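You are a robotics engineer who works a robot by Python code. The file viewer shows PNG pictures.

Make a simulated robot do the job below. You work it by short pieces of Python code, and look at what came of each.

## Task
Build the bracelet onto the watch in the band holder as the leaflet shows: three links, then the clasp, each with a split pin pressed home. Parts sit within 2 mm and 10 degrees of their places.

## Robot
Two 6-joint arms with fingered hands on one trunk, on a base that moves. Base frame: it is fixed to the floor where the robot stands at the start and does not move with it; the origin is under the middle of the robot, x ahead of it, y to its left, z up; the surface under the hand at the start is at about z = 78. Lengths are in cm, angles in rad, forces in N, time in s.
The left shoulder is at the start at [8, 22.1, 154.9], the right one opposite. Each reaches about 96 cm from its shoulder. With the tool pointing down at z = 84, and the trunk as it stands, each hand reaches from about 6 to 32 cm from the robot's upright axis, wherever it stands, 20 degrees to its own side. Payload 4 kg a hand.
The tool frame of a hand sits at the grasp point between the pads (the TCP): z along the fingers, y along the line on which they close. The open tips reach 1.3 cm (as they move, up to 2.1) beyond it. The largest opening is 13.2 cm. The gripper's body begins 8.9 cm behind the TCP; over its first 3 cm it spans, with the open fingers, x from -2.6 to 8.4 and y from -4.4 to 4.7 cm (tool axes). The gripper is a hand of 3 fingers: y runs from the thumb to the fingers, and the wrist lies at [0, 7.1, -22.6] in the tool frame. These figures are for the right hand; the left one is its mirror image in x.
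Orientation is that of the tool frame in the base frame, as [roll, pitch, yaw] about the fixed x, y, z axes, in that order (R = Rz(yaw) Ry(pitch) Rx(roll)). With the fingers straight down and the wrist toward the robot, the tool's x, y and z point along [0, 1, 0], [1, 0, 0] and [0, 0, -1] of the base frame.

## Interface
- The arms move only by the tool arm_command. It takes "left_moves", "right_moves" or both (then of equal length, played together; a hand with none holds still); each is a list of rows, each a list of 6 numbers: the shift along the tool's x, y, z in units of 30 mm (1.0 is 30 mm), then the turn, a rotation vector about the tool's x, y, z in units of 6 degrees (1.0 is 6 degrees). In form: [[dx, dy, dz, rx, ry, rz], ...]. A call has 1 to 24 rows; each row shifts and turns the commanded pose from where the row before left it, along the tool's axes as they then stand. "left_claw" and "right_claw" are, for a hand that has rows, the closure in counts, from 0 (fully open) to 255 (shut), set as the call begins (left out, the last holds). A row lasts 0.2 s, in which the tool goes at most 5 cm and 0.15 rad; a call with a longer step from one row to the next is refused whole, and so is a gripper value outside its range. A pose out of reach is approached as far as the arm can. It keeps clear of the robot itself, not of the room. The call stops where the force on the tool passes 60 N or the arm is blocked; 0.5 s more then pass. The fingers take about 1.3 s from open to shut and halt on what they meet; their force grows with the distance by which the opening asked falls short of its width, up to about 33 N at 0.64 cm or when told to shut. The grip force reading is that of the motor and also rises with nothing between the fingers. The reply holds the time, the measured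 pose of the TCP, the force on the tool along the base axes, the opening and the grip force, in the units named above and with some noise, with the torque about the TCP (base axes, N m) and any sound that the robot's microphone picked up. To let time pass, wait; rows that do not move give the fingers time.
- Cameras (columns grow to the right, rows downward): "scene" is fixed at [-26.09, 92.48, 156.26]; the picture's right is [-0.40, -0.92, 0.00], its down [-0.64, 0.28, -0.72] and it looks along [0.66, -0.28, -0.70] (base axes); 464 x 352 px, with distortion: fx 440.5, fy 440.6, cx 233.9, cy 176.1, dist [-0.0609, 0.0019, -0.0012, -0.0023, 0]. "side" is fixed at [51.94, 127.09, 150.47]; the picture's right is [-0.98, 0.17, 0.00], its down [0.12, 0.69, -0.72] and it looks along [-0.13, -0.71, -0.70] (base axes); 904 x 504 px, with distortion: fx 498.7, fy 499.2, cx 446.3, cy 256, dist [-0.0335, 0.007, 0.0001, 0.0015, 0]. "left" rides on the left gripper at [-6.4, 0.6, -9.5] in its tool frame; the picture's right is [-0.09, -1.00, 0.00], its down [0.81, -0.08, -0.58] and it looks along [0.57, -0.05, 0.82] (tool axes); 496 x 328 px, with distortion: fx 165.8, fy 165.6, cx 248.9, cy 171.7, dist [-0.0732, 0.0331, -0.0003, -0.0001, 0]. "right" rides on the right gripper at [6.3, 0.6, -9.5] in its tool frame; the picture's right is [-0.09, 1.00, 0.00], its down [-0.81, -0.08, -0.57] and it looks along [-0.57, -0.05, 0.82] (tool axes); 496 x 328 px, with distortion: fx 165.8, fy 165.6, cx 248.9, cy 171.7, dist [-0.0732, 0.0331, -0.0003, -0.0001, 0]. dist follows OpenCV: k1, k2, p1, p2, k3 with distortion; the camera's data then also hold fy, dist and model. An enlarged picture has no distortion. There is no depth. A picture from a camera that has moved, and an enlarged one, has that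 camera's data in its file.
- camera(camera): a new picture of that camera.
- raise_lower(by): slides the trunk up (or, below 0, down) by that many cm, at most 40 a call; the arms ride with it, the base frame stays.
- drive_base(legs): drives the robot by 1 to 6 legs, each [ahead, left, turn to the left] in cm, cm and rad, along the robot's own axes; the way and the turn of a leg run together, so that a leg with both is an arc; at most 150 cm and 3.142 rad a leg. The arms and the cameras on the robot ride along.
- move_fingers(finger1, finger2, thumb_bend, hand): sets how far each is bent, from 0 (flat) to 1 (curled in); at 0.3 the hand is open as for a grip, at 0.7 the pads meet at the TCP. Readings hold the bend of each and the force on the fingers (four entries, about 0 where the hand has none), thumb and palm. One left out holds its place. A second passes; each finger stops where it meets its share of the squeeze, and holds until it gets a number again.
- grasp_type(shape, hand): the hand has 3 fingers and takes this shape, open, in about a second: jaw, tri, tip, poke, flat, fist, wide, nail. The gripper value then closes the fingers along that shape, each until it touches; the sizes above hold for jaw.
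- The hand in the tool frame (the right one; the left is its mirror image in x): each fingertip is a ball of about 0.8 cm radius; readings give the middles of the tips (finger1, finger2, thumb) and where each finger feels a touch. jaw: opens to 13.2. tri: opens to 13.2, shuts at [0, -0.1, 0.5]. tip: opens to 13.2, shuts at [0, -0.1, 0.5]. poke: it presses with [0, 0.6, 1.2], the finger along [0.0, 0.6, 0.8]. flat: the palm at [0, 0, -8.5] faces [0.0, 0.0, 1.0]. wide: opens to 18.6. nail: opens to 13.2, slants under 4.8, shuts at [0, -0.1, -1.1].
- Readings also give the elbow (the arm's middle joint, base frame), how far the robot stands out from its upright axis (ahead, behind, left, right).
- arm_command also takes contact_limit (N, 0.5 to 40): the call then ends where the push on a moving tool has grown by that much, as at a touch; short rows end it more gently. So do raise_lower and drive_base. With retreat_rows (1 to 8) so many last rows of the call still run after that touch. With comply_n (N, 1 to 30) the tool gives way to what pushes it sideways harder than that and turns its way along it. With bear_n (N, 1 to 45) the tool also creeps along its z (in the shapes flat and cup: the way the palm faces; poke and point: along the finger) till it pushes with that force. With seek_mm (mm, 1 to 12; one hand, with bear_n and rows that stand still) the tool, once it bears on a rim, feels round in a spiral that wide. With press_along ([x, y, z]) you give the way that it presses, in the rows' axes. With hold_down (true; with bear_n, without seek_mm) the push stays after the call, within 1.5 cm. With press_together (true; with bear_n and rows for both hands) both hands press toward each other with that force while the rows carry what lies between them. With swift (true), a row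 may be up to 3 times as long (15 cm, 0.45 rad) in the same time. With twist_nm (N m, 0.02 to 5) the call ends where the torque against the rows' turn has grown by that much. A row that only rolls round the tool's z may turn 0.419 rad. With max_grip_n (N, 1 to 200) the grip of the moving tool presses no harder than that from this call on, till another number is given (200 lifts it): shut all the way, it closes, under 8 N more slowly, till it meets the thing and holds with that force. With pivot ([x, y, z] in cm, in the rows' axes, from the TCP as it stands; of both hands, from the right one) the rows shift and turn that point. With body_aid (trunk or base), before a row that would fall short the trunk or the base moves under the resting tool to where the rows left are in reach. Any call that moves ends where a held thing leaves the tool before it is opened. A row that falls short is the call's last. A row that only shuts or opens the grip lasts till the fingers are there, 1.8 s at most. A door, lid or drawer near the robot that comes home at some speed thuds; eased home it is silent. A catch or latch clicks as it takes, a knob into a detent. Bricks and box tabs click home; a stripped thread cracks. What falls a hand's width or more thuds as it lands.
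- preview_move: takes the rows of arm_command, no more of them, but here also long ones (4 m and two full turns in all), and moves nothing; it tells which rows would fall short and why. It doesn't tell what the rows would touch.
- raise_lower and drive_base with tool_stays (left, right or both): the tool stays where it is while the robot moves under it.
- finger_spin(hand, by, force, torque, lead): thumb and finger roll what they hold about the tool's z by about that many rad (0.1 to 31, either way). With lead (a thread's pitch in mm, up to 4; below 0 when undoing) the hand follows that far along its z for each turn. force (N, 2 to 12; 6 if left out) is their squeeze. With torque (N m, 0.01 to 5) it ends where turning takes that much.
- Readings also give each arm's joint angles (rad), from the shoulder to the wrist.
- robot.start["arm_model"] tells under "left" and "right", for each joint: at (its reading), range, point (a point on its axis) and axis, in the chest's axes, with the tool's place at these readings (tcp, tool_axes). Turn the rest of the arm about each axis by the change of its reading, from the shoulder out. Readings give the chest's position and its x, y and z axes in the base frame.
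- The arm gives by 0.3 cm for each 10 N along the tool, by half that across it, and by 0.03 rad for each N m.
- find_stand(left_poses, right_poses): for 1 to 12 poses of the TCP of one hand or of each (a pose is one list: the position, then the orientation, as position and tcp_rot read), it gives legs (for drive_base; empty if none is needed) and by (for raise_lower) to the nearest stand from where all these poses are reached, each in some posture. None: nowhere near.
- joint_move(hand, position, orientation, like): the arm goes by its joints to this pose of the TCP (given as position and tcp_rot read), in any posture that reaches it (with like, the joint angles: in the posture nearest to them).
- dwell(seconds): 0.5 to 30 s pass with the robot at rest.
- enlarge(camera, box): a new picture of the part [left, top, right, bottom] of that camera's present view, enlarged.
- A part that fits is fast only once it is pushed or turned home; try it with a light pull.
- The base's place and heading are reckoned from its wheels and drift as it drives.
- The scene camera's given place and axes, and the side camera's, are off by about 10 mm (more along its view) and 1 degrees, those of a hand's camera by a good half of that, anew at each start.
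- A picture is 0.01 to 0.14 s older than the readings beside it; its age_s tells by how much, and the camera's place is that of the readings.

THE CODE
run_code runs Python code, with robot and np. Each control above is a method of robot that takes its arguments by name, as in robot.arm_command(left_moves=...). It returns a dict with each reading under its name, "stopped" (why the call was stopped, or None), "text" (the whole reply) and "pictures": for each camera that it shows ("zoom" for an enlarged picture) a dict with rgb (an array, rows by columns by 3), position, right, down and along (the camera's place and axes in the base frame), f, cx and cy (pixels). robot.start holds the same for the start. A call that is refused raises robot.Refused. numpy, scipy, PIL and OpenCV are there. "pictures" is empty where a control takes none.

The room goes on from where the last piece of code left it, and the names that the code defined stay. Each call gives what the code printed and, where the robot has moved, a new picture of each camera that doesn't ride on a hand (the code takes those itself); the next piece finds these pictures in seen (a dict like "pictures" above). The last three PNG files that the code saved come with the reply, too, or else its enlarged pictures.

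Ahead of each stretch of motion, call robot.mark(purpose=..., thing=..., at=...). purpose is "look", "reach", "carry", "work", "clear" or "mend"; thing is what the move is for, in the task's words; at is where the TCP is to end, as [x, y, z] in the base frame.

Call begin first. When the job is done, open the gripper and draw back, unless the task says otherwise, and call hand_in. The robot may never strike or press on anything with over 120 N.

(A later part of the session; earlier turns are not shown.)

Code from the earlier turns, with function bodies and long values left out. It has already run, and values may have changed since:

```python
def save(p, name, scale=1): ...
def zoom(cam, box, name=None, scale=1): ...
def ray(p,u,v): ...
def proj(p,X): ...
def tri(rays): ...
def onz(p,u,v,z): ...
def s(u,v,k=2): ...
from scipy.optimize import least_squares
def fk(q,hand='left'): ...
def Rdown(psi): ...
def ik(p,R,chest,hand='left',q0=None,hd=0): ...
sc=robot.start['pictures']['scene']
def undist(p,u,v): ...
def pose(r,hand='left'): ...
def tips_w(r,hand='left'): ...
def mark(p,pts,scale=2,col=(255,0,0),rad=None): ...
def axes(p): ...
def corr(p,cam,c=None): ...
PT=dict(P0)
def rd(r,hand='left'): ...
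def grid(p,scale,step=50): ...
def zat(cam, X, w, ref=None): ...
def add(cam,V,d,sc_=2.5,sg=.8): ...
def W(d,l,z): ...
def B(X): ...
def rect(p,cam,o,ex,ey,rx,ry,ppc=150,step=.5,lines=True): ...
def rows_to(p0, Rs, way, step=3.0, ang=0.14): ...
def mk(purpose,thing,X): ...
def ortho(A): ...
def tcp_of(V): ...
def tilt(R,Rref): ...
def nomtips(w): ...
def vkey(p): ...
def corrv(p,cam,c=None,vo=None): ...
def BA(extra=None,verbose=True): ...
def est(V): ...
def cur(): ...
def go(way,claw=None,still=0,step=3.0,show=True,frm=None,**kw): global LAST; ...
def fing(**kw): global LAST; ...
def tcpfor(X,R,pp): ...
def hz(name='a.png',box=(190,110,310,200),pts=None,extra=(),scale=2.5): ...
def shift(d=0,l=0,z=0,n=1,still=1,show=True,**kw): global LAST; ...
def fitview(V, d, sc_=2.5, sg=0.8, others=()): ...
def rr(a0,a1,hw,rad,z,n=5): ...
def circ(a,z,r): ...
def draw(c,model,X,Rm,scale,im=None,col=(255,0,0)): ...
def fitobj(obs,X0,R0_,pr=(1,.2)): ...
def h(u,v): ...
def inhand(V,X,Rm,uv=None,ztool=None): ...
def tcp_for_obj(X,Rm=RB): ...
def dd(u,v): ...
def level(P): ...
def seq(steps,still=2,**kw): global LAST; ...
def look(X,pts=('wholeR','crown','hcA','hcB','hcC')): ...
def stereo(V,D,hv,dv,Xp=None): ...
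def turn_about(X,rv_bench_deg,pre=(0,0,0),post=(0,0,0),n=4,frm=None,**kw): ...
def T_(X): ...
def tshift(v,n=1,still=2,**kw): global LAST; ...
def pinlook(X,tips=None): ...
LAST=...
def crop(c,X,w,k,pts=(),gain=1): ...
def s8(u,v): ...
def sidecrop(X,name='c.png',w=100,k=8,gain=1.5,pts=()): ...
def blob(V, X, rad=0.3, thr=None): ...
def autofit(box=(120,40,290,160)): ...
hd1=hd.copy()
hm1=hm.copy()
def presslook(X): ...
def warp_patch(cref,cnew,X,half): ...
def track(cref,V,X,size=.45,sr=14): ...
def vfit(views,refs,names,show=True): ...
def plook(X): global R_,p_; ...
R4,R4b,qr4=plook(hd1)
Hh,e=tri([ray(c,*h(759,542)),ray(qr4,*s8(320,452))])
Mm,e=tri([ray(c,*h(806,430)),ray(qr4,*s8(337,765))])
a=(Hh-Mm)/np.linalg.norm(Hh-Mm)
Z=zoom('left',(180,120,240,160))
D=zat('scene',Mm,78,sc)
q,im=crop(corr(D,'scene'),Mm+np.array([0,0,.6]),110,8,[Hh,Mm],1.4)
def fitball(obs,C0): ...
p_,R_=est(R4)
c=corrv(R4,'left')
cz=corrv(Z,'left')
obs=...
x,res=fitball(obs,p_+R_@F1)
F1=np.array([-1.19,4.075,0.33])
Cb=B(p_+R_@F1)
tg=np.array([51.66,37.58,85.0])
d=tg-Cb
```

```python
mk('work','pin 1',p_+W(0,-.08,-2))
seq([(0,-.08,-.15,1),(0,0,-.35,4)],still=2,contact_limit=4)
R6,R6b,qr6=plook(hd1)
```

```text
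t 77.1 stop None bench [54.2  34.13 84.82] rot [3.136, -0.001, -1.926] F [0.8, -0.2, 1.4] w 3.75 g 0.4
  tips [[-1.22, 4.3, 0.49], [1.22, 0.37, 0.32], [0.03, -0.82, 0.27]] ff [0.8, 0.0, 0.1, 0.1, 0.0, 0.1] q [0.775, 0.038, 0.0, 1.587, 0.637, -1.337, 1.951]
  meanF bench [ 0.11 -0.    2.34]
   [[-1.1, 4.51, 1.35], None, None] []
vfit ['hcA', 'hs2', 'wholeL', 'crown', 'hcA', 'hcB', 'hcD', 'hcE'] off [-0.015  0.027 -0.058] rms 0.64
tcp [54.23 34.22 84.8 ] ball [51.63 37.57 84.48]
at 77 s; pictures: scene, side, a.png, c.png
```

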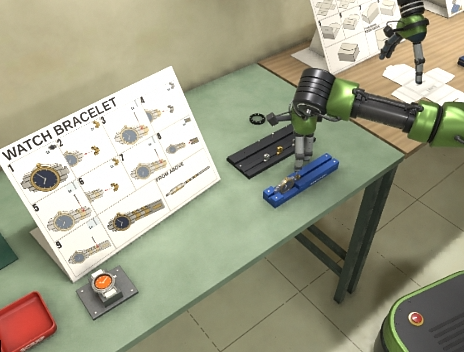

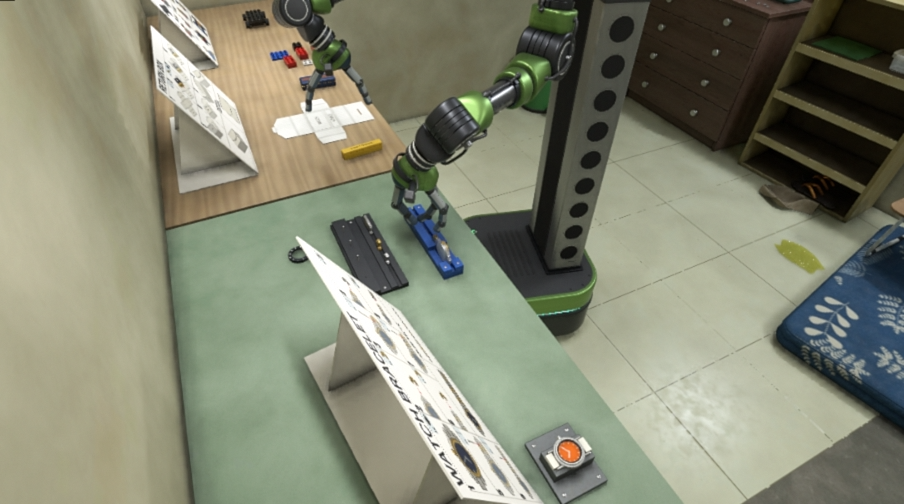

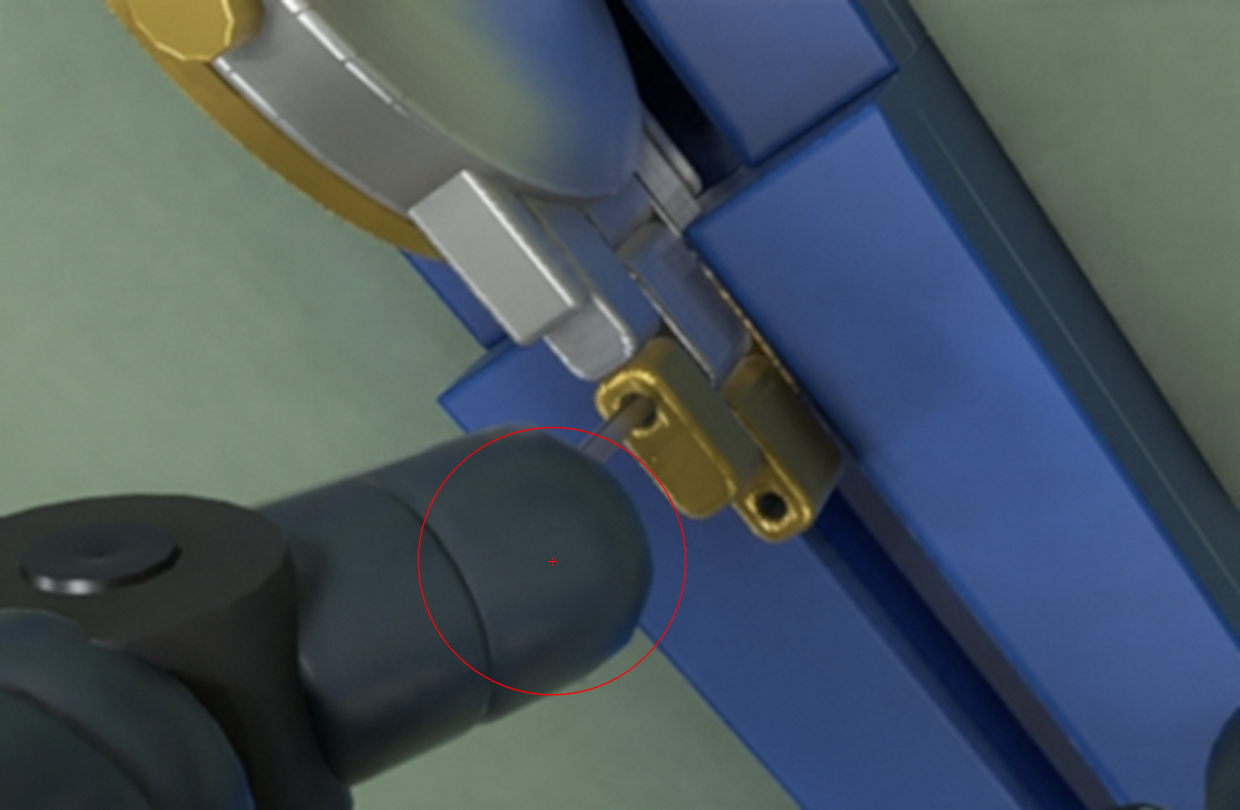

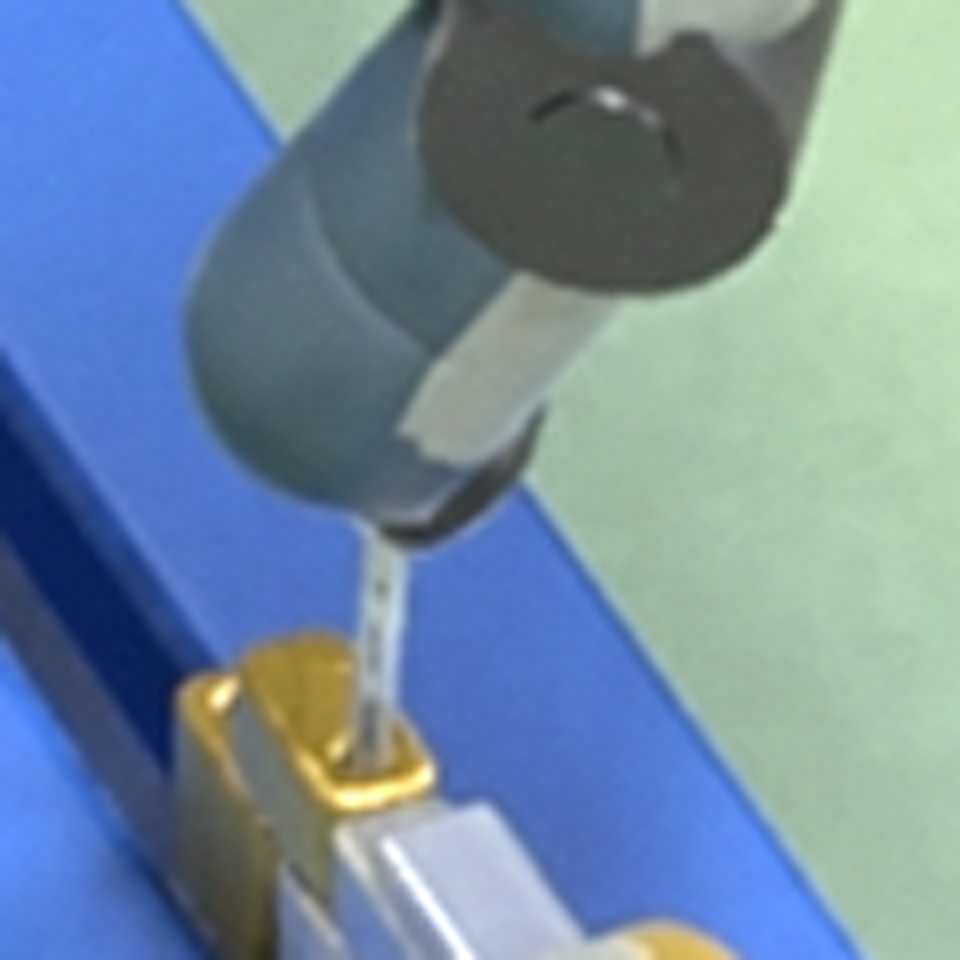

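```python
c=corrv(R6,'left')
Mm,e=tri([ray(c,*h(639,408)),ray(qr6,*s8(368,758))]); print('mouth',B(Mm).round(2),e)
def plane(c,a,b):
    o,d1=ray(c,*a); _,d2=ray(c,*b); n=np.cross(d1,d2); return n/np.linalg.norm(n)
def axis2(c1,a1,b1,c2,a2,b2):
    a=np.cross(plane(c1,a1,b1),plane(c2,a2,b2)); a/=np.linalg.norm(a); return a*np.sign(a[2])
Z=zoom('left',(170,115,230,155)); save(Z,'a.png',2.5)
a=axis2(c,h(639,408),h(592,455),qr6,s8(368,758),s8(387,540)); print(B(a).round(3))
Th,e=tri([ray(c,*h(769,505)),ray(qr6,*s8(222,700))]); print('tab hole',B(Th).round(2),e)
print(LAST['text'])
D=zat('scene',Mm,78,sc); q,im=crop(corr(D,'scene'),Mm+np.array([0,0,.6]),110,8,[Mm],1.4); save(im,'b.png')
```

```text
mouth [51.51 37.71 82.22] [0.017415714276747055, 0.017415714276739717]
[-0.057  0.038  0.998]
tab hole [51.65 36.57 81.74] [0.03666537828531466, 0.03666537828531094]
clock: 77.1
left_position: [43.07, 47.41, 84.82]
left_tcp_rot: [3.136, -0.001, -1.926]
left_ft_force: [0.8, -0.2, 1.4]
left_mean force: [0.11, 0.03, 2.34]
left_wrist_torque: [0.06, 0.01, 0.04]
left_width: 3.75
left_grip_force: 0.4
left_shape: fingers
left_bend: [0.49, 0.72, 0.72]
left_finger forces: [0.8, 0.0, 0.1, 0.1, 0.0, 0.1]
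left_fingertips: [[-1.22, 4.3, 0.49], [1.22, 0.37, 0.32], [0.03, -0.82, 0.27]]
left_touch: [[-1.1, 4.51, 1.35], -, -]
left_joint angles: [0.775, 0.038, 0.0, 1.587, 0.637, -1.337, 1.951]
left_elbow: [11.75, 25.63, 109.39]
right_position: [57.68, 6.97, 92.39]
right_tcp_rot: [-3.141, 0.001, 1.571]
right_ft_force: [0.2, 0.2, 0.7]
right_mean force: [-0.44, -0.09, 0.13]
right_wrist_torque: [0.0, -0.02, 0.0]
right_width: 13.19
right_grip_force: 0.0
right_shape: jaw
right_bend: [0.3, 0.3, 0.3]
right_finger forces: [0.1, 0.0, 0.0, 0.0, 0.0, 0.1]
right_fingertips: [[1.16, 7.44, 0.49], [-1.25, 7.36, 0.45], [-0.02, -7.55, 0.38]]
right_joint angles: [-0.475, 0.845, 0.0, 0.553, 0.33, -2.016, 0.522]
right_elbow: [35.03, -8.2, 124.74]
left joints allow a turn about the tool's z of: [1.222, -0.873]
trunk travel left (down, up): [-72.1, 11.9]
robot x, y, heading: [0.21, 0.05, -0.0]
stands out: [71.4, 29.0, 56.4, 31.5]
chest position: [0.38, 0.22, 146.87]
chest axes: [[1.0, 0.0, -0.0026], [0.0, 1.0, -0.0013], [0.0026, 0.0013, 1.0]]
at 77 s; pictures: a.png, b.png
```

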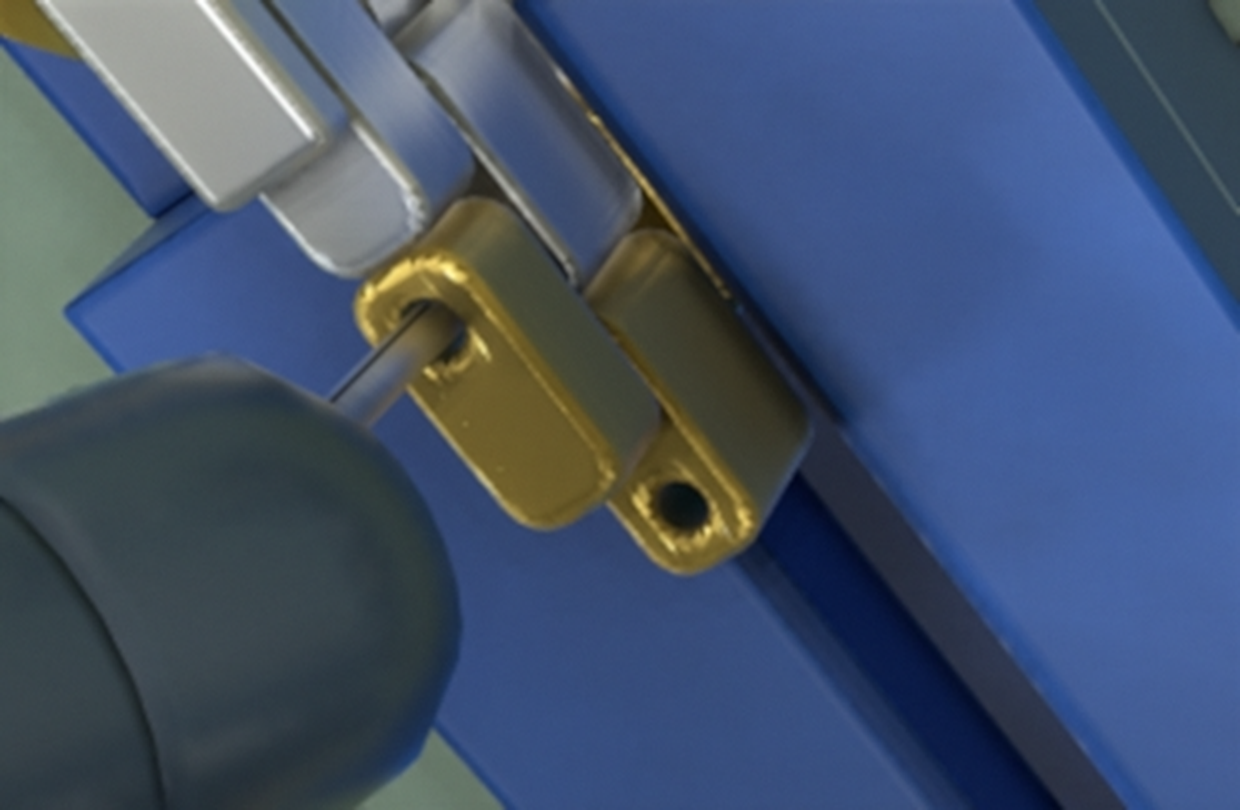

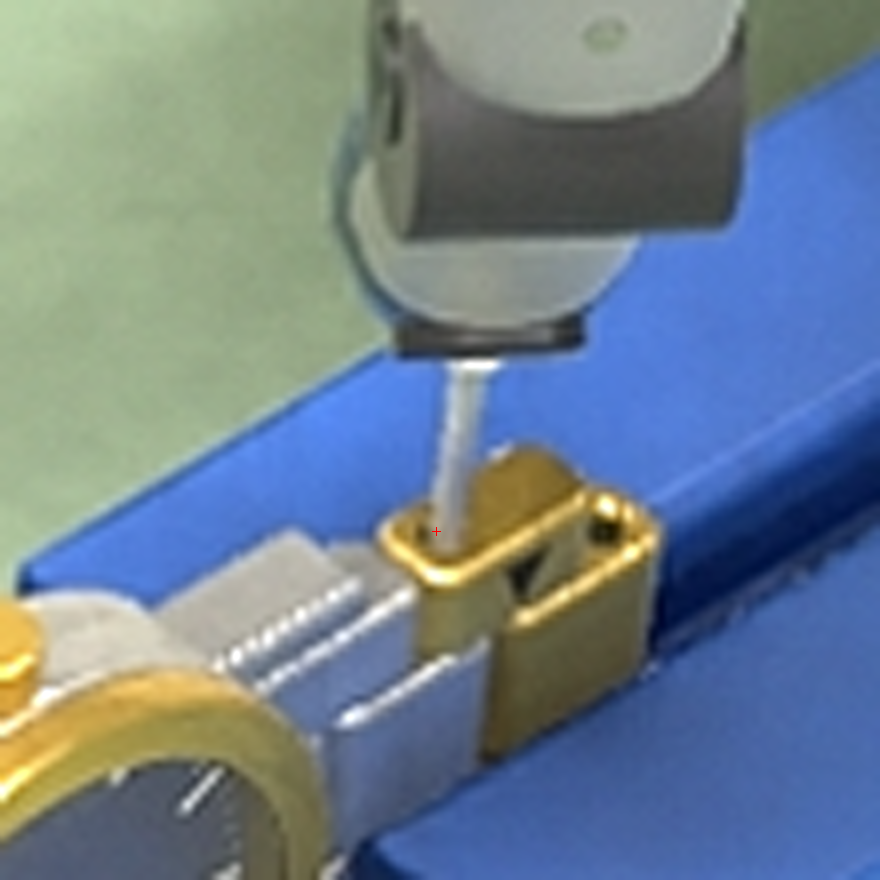

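```python
seq([(.15,-.12,-.08,2),(0.03,-.03,-.25,3)],still=2,contact_limit=6)
R7,R7b,qr7=plook(hd1)
```

```text
t 79.2 stop None bench [54.46 34.1  84.83] rot [3.135, 0.002, -1.923] F [-0.1, 0.7, 3.2] w 3.53 g 1.3
  tips [[-1.17, 4.15, 0.65], [1.22, 0.37, 0.32], [0.03, -0.82, 0.27]] ff [3.3, 0.0, 0.0, 0.0, 0.0, 0.0] q [0.768, 0.04, 0.0, 1.583, 0.634, -1.33, 1.957]
  meanF bench [-0.21  0.9   3.16]
   [[-1.16, 4.17, 1.54], None, None] []
vfit ['hs2', 'wholeL', 'crown', 'hcA', 'hcD', 'hcE'] off [ 0.095  0.018 -0.005] rms 0.75
tcp [54.34 34.07 84.74] ball [51.73 37.43 84.43]
at 79 s; pictures: scene, side, a.png, c.png
```

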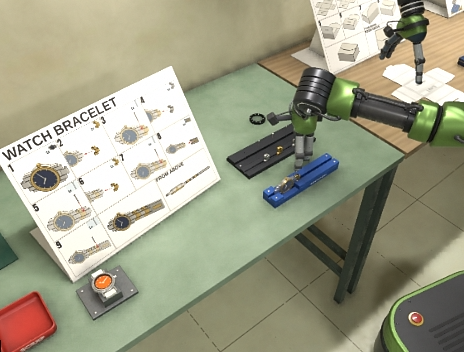

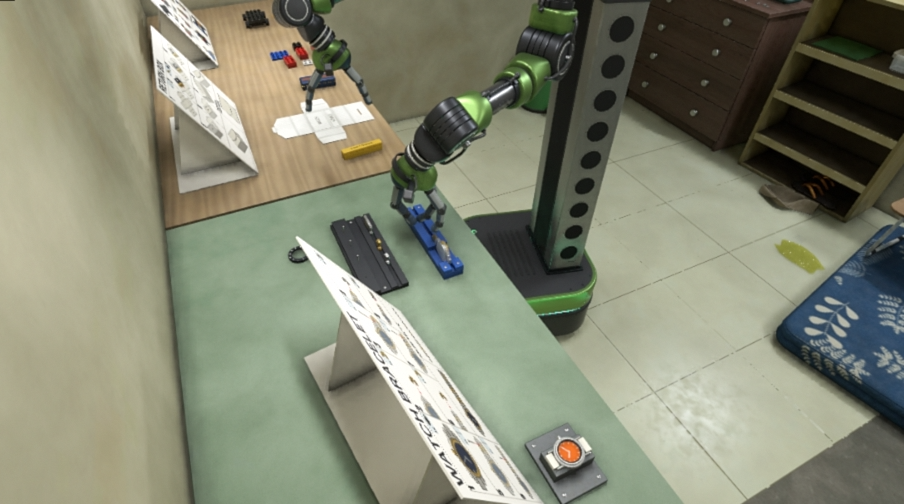

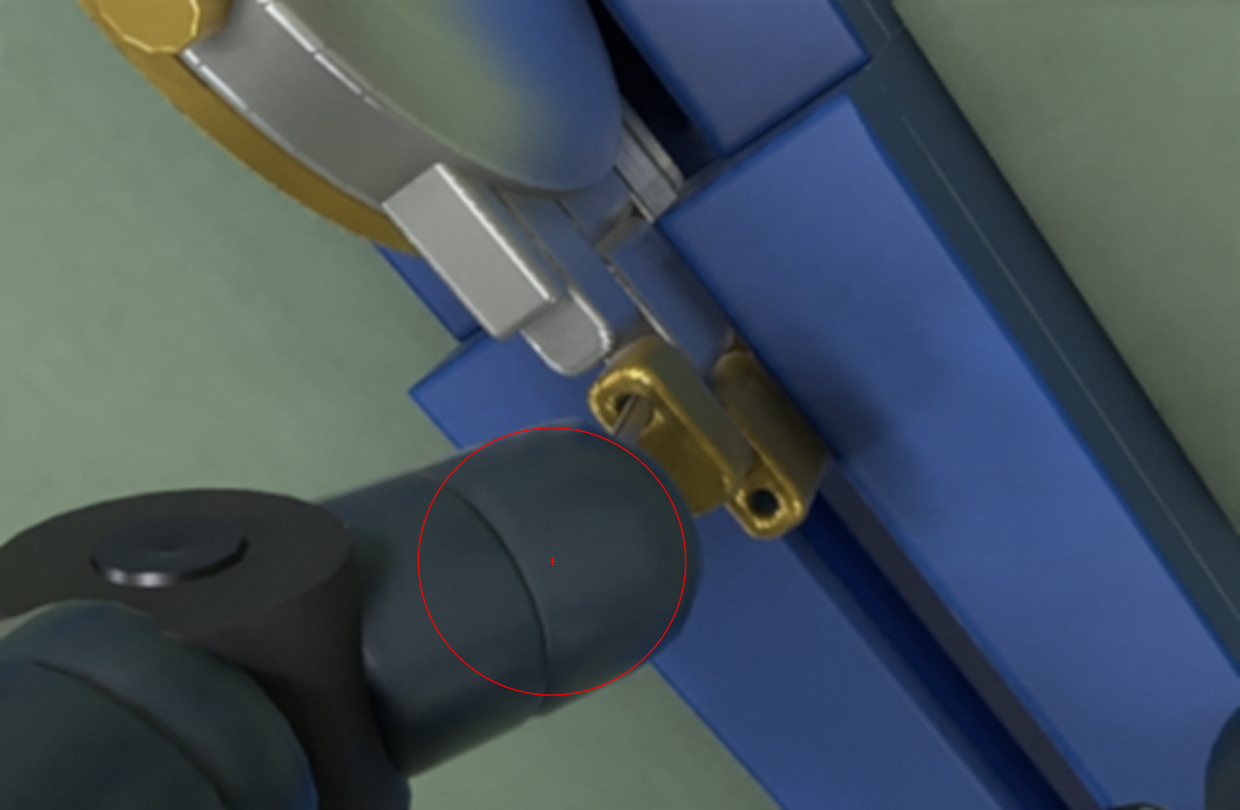

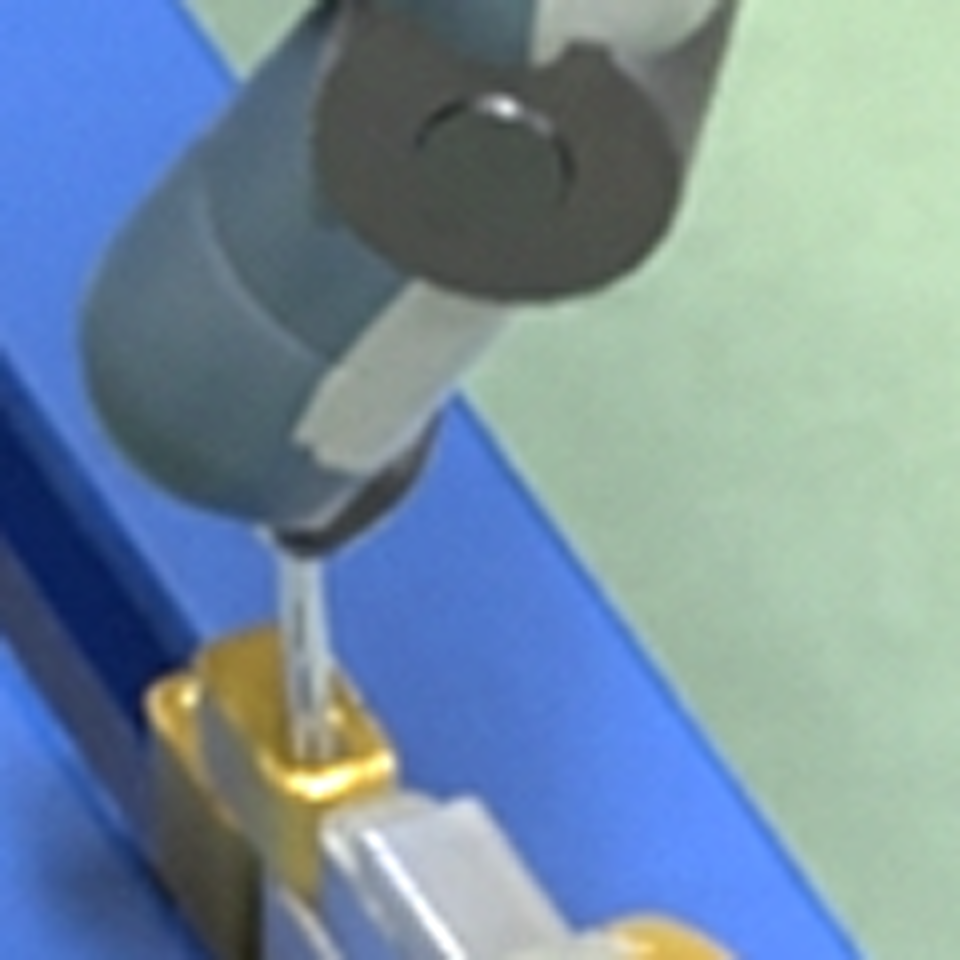

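```python
HN=['hs1','hs2','hcA','hcB','hcC','hcD','hcE']
seq([(-.08,.08,-.1,2),(0,0,-.4,4)],still=2,contact_limit=8)
R8,R8b,qr8=plook(hd1)
```

```text
t 81.0 stop None bench [54.4  34.15 84.24] rot [3.133, 0.002, -1.923] F [0.1, -0.3, 3.7] w 3.58 g 2.2
  tips [[-1.27, 4.06, 0.49], [1.22, 0.37, 0.32], [0.03, -0.82, 0.27]] ff [4.5, 0.0, 0.0, 0.0, 0.0, 0.0] q [0.77, 0.044, 0.0, 1.564, 0.635, -1.318, 1.944]
  meanF bench [-0.5  -0.22  4.9 ]
   [[-1.1, 4.3, 1.43], None, None] []
vfit ['hcA', 'hs2', 'hcA', 'hcD', 'hcE'] off [ 0.027 -0.013  0.015] rms 0.32
tcp [54.38 34.17 84.19] ball [51.76 37.52 83.9 ]
at 81 s; pictures: scene, side, a.png, c.png
```

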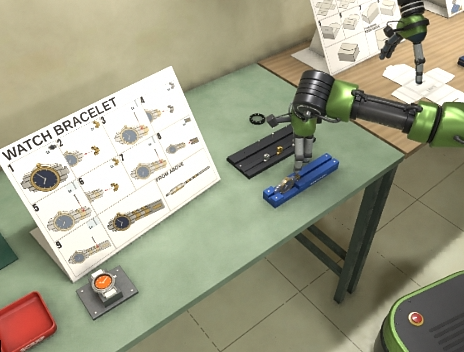

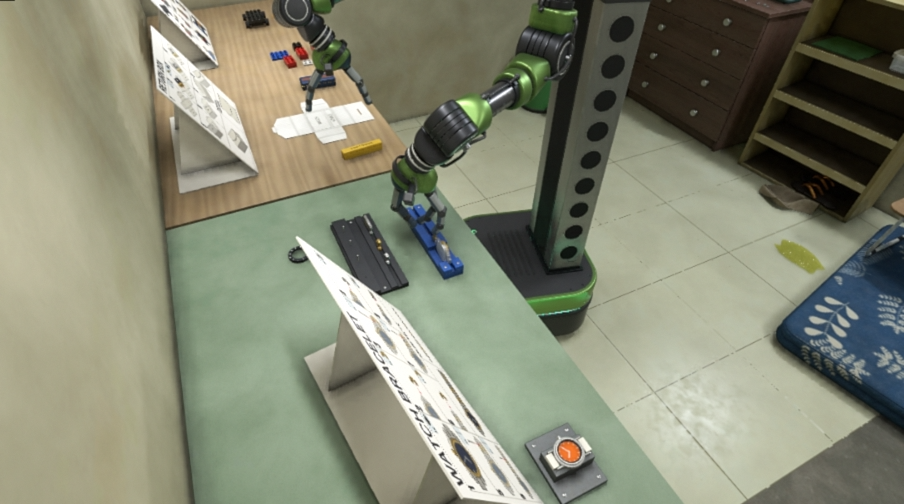

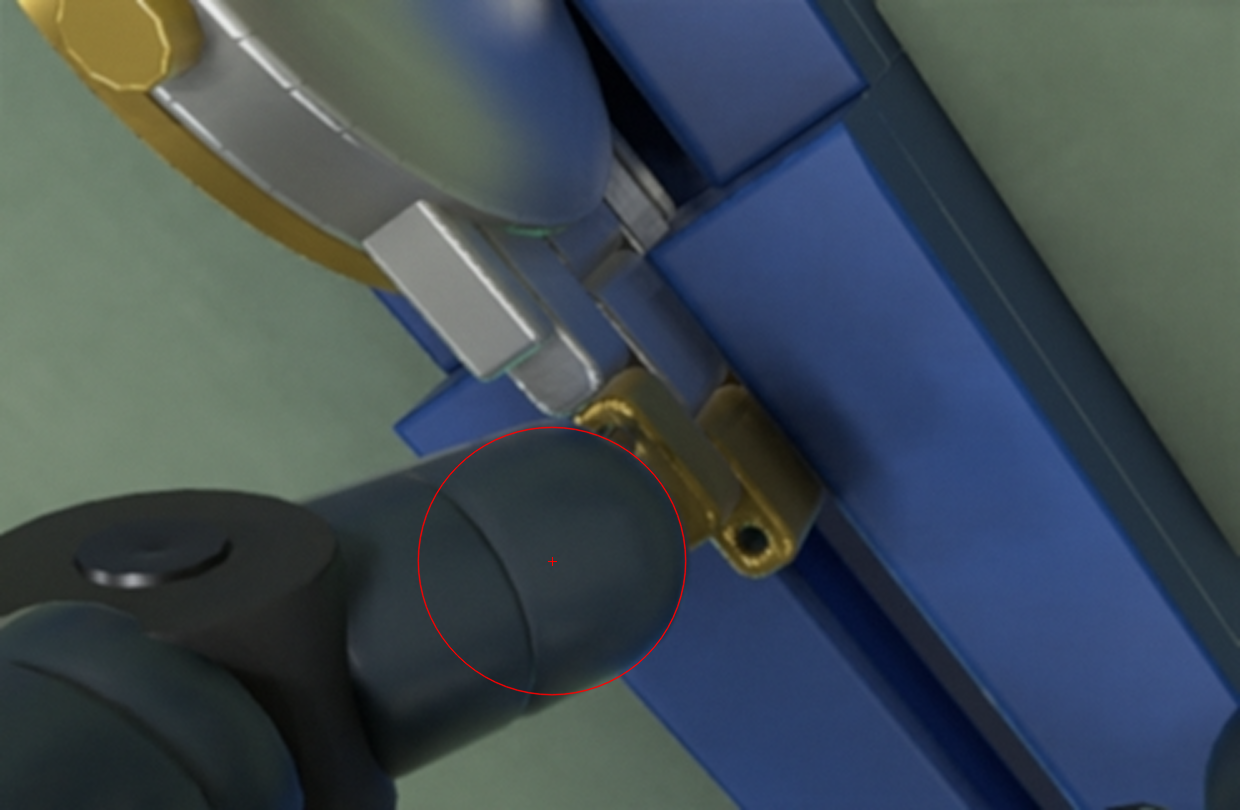

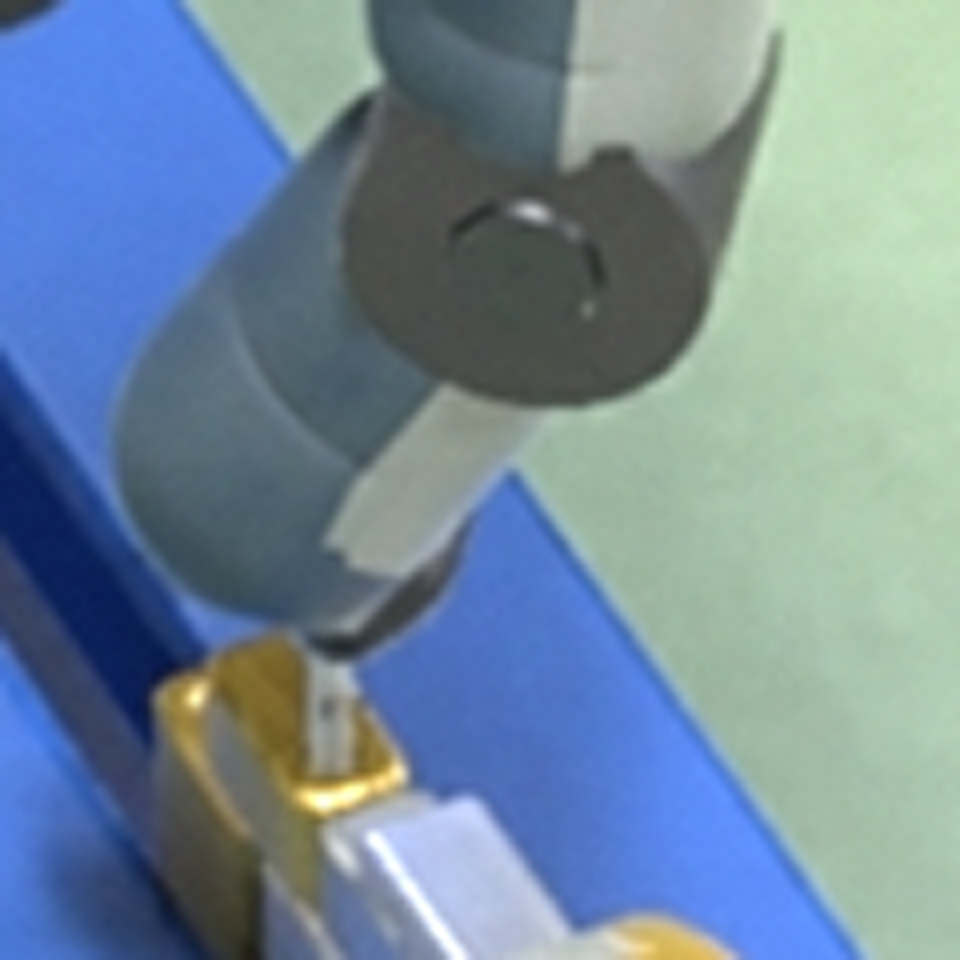

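```python
seq([(-.08,.04,-.3,2),(0,0,-.9,6)],still=2,contact_limit=11)
print([ (k,v) for k,v in LAST.items() if 'sound' in k])
R9,R9b,qr9=plook(hd1)
```

```text
t 83.2 stop None bench [54.28 34.22 83.4 ] rot [3.128, 0.006, -1.923] F [-0.5, -0.3, 10.7] w 3.56 g 5.3
  tips [[-1.27, 4.06, 0.49], [1.22, 0.37, 0.32], [0.03, -0.82, 0.27]] ff [10.6, 0.0, 0.1, 0.1, 0.0, 0.0] q [0.768, 0.045, 0.0, 1.534, 0.634, -1.295, 1.93]
  meanF bench [-0.66 -0.37 10.2 ]
   [[-1.06, 4.19, 1.4], None, None] ['heard: snap']
[]
vfit ['hcA', 'hs2', 'hcD', 'hcE'] off [-0.01  -0.098 -0.128] rms 0.23
tcp [54.28 34.23 83.28] ball [51.66 37.57 83.01]
at 83 s; pictures: scene, side, a.png, c.png
```

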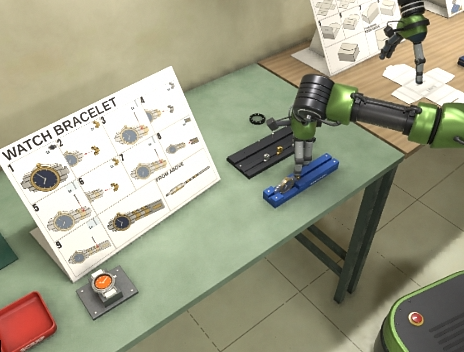

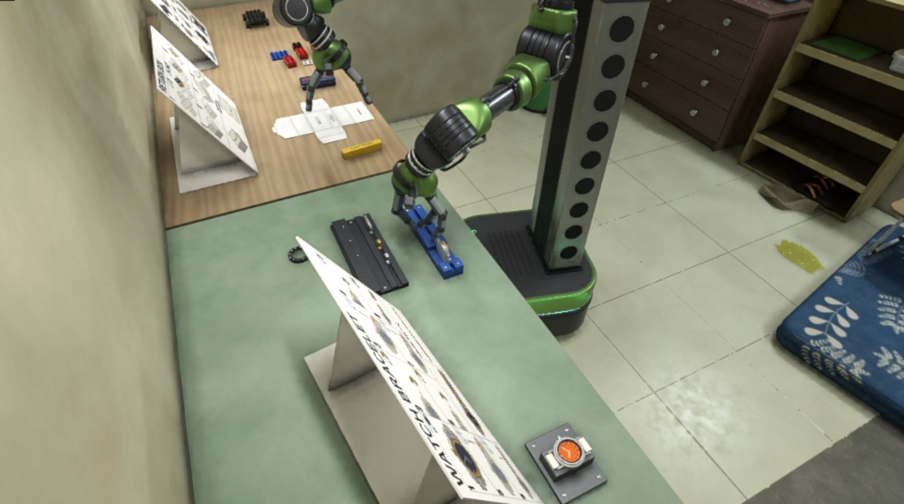

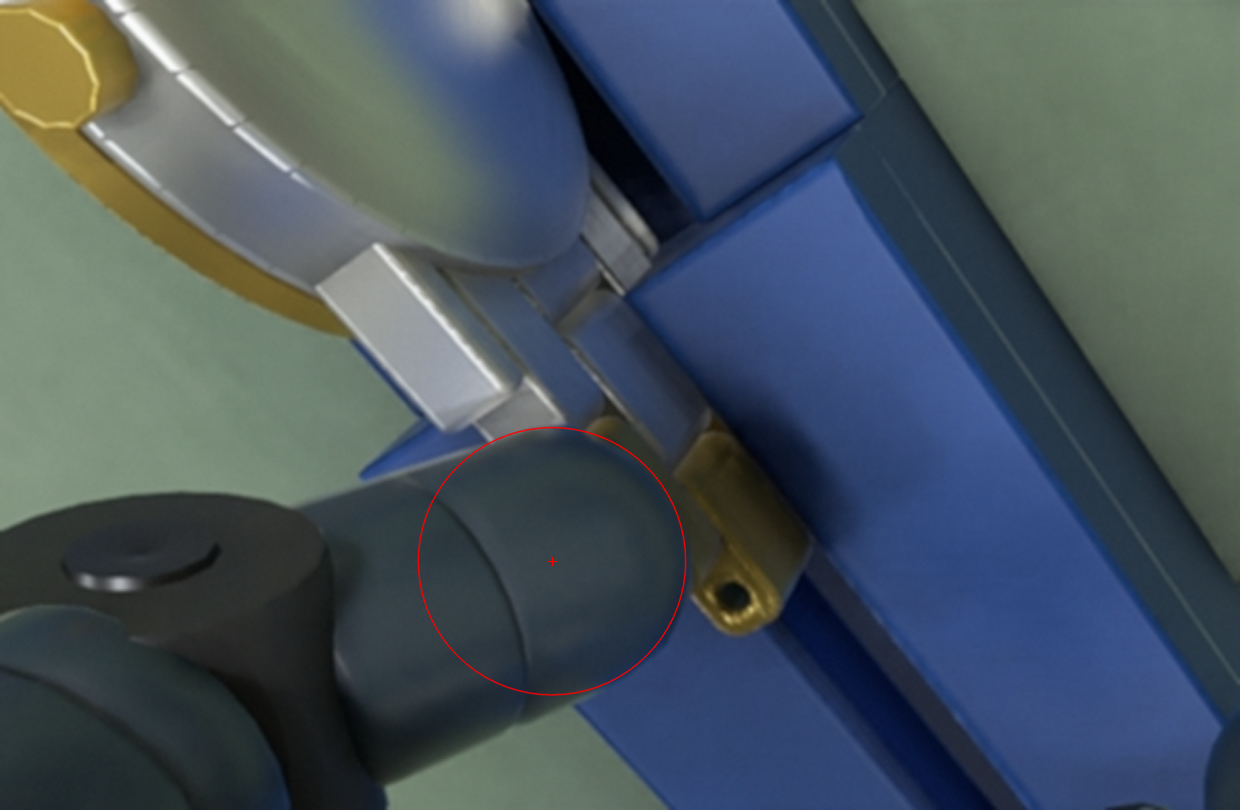

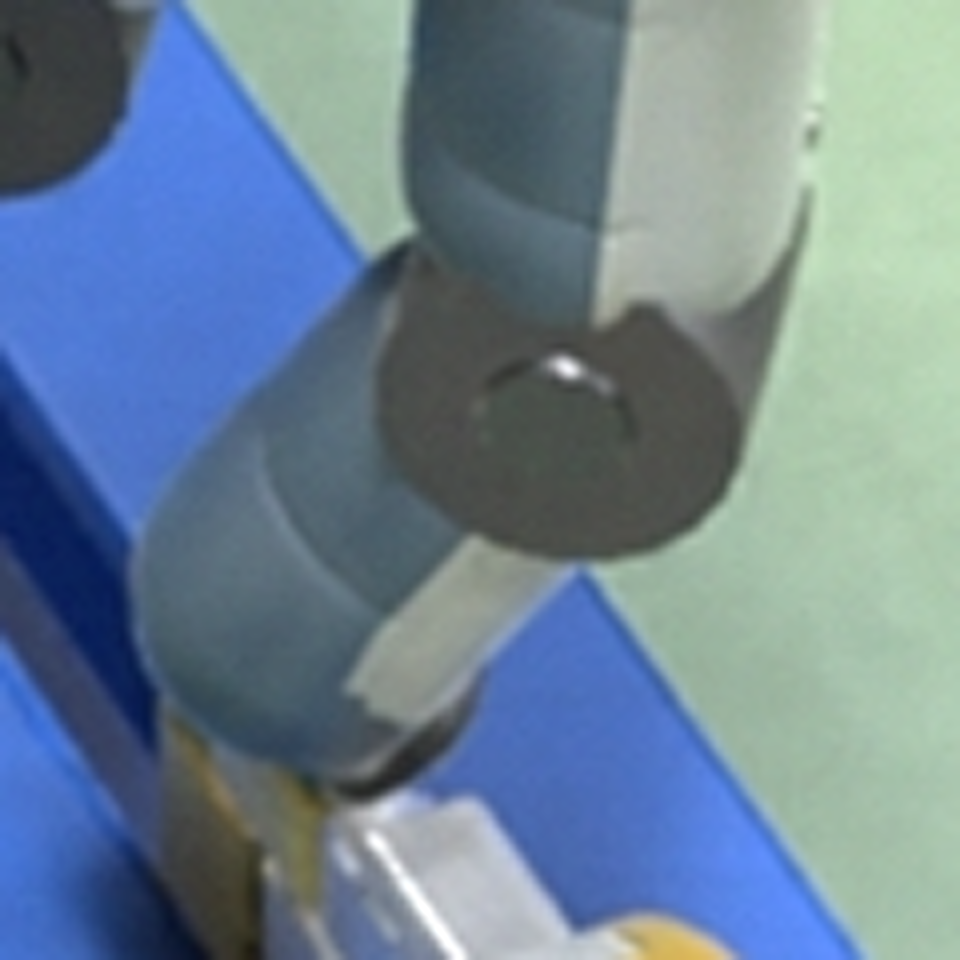

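```python
RL=Rdown(154.5); PP=np.array([.605,-.17,.43])
def linkgrip(hole): return W(B(hole)[0],B(hole)[1]-.5,80.95)-RL@PP
g2=linkgrip(PT['L2hole']); print(B(g2))
p,R=cur()
mk('clear','pin 1',p+W(0,0,2.2))
mk('reach','silver link',g2)
go([(p+W(0,0,1.0),R,1),(p+W(.6,0,2.3),R,1),(g2+W(-1.2,-.4,3.6),RL,3),(g2+W(0,0,2.0),RL,2)],still=1,frm=(p,R))
fing(finger2=.68,thumb_bend=.665)
V=hz('a.png',box=(170,95,310,187),pts=[PT[k] for k in ('L2hole','L3hole','Chole','pin2','pin3','pin4','tscrA')])
U=hz('b.png',box=(100,0,496,262),pts=[PT[k] for k in ('L2hole','L3hole','Chole','pin2','pin3','pin4','tscrA','tscrB')])
q=sidecrop(hm1,w=120,gain=1.5)
```

```text
[62.80347475 37.85883079 81.38      ]
t 85.1 stop None bench [62.82 37.95 83.07] rot [-3.132, -0.005, -2.014] F [0.2, -0.2, -0.1] w 3.49 g 0.0
  tips [[-1.27, 4.06, 0.49], [1.22, 0.37, 0.32], [0.03, -0.82, 0.27]] ff [0.0, 0.0, 0.0, 0.1, 0.0, 0.0] q [0.77, 0.325, 0.0, 1.157, 0.695, -1.272, 1.789]
t 86.0 stop None bench [62.78 37.94 83.07] rot [-3.13, -0.005, -2.014] F [0.1, -0.6, 0.0] w 4.28 g 0.1
  tips [[-1.27, 4.06, 0.49], [1.17, 1.11, 0.41], [0.07, -1.58, 0.48]] ff [0.1, 0.0, 0.0, 0.0, 0.0, 0.1] q [0.77, 0.323, 0.0, 1.157, 0.695, -1.272, 1.789]
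  bend [0.5, 0.68, 0.66] []
at 86 s; pictures: scene, side, a.png, b.png, c.png
```

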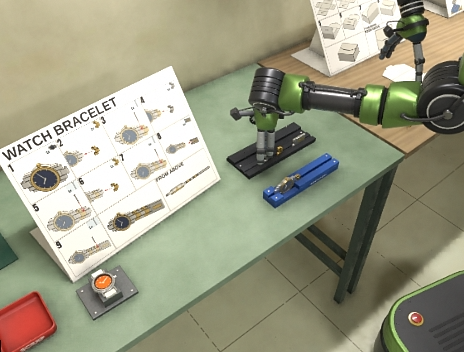

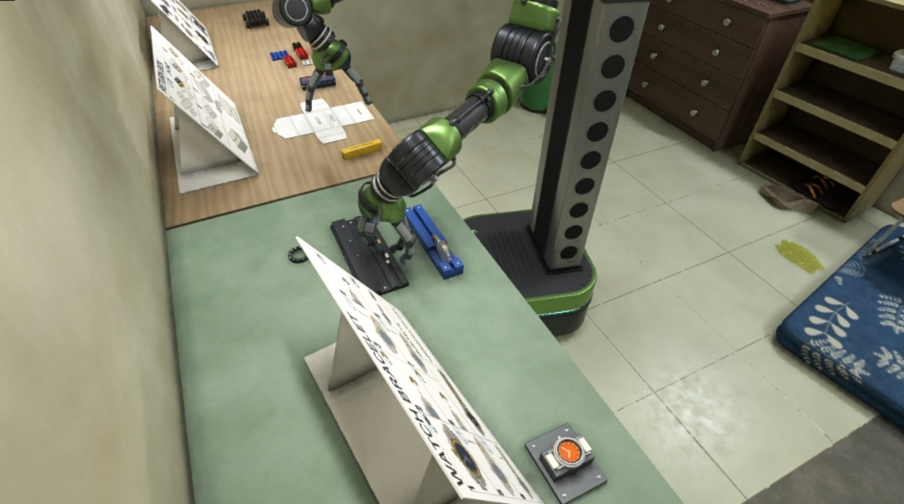

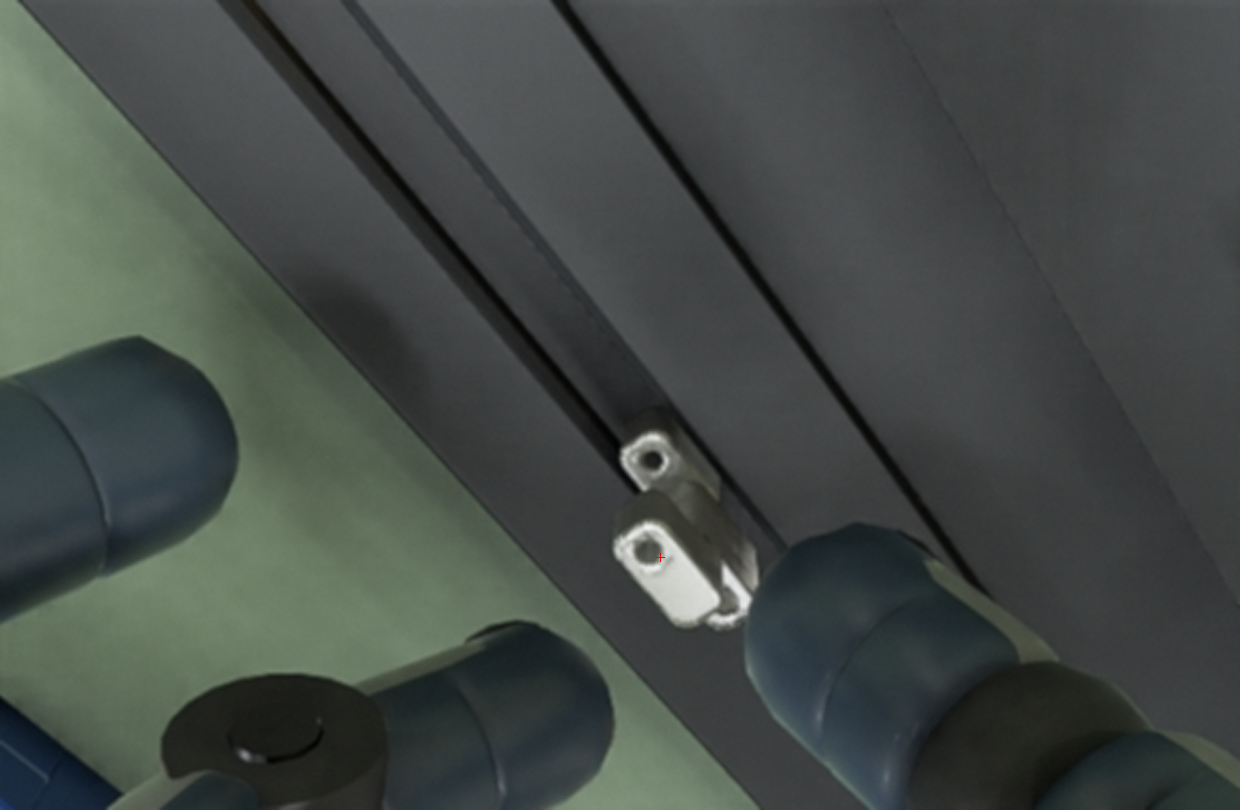

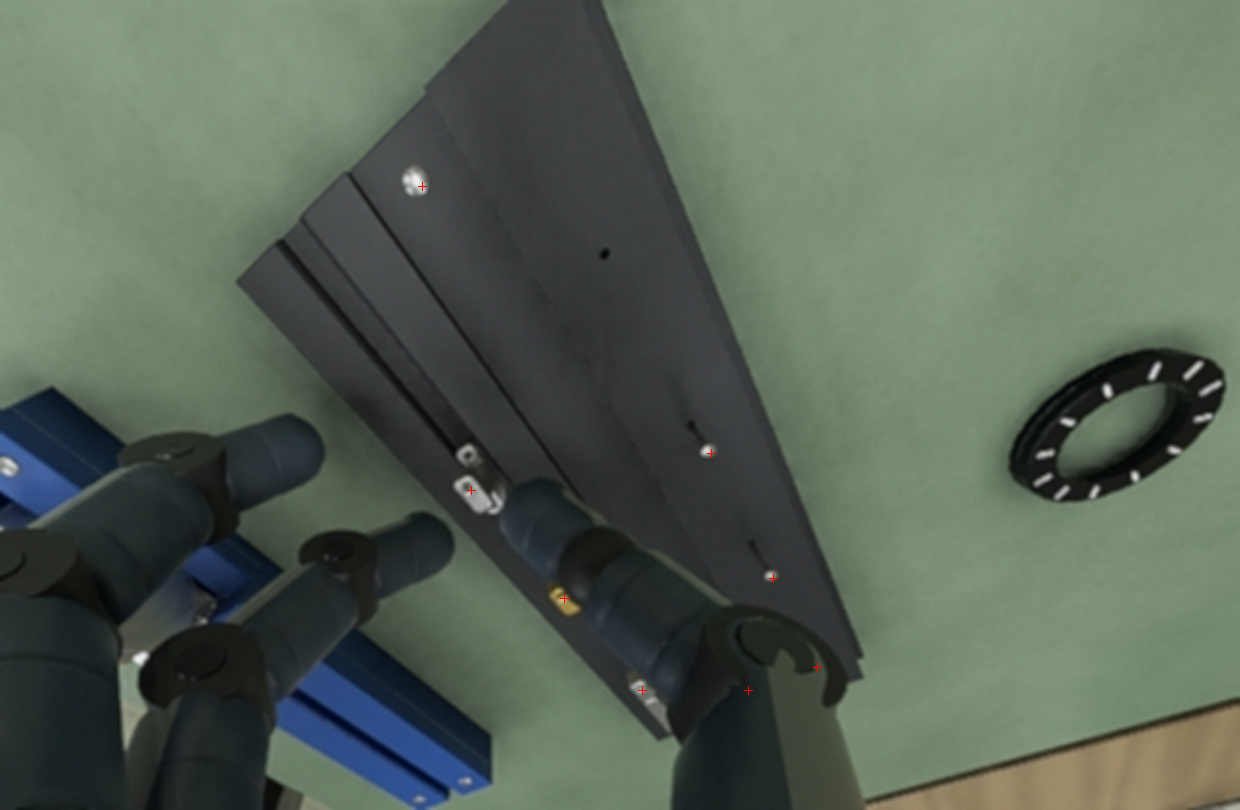

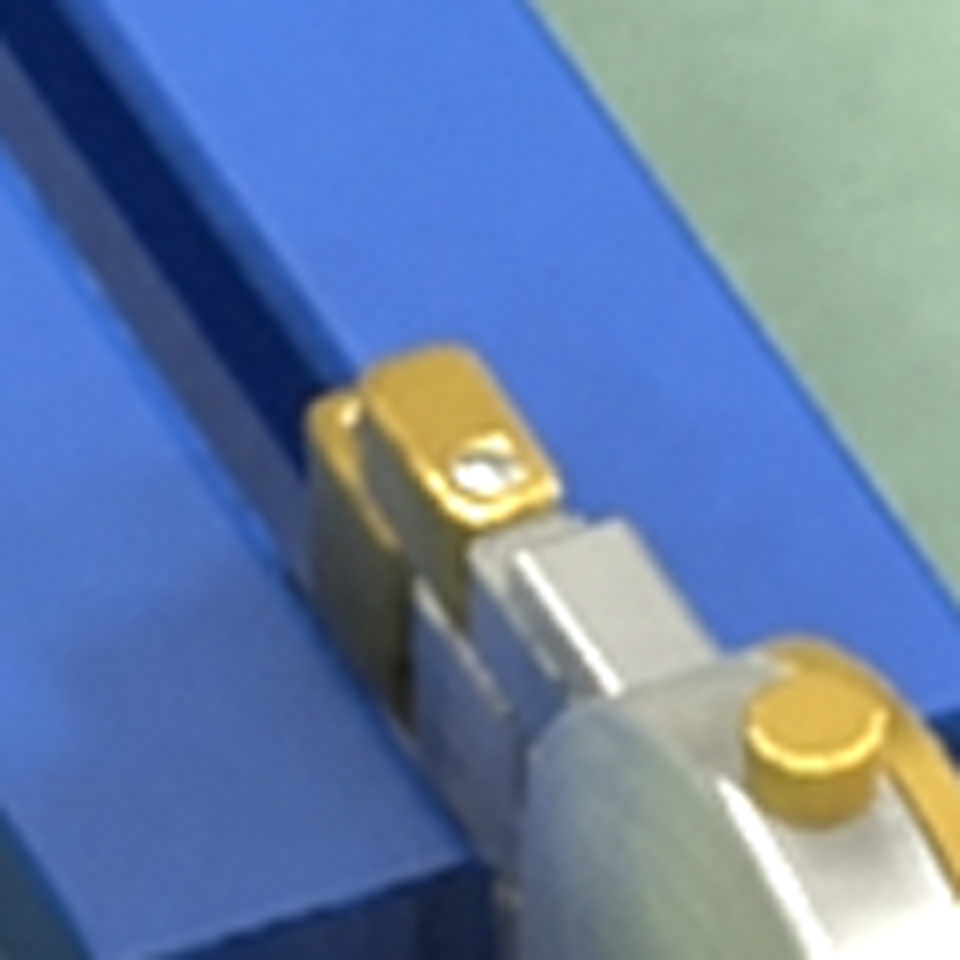

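```python
fitview(V,{'L2hole':(648,551),'L2low':(652,460)},others=[(U,{'tscrA':(415,181),'pin1h':(604,254),'pin2':(707,451),'pin3':(770,575)})])
T2,T2b=V,U
p,R=est(V); print(B(p).round(2),tilt(R,RL))
c=corrv(V,'left'); print(B(onz(c,*h(648,551),81.31)).round(2))
tips=np.array(LAST['left_fingertips']); save(mark(c,[p+R@(t-np.array([0,0,.15])) for t in tips],2.5,rad=.78),'a.png')
go([(g2+W(0,0,.8),RL,1),(g2,RL,2)],still=2,frm=(p,R))
V=hz('b.png',box=(190,115,300,188),pts=[PT[k] for k in ('L2hole','L2low')])
U=zoom('left',(100,0,496,262))
```

```text
view off [ 0.046 -0.101 -0.006] res [-0.4  0.1  0.5 -0.3  0.5  0.6  0.3 -0.3 -0.1  0.  -0.2  0.5]
[62.7  37.85 83.  ] [-0.72 -0.33  0.09]
[62.55 37.79 81.31]
t 87.1 stop None bench [62.86 37.76 81.31] rot [-3.14, 0.002, -2.023] F [0.0, -0.9, -0.1] w 4.29 g 0.1
  tips [[-1.27, 4.06, 0.49], [1.17, 1.11, 0.41], [0.07, -1.58, 0.48]] ff [0.0, 0.0, 0.0, 0.1, 0.0, 0.0] q [0.761, 0.339, 0.0, 1.087, 0.696, -1.227, 1.751]
at 87 s; pictures: scene, side, a.png, b.png
```

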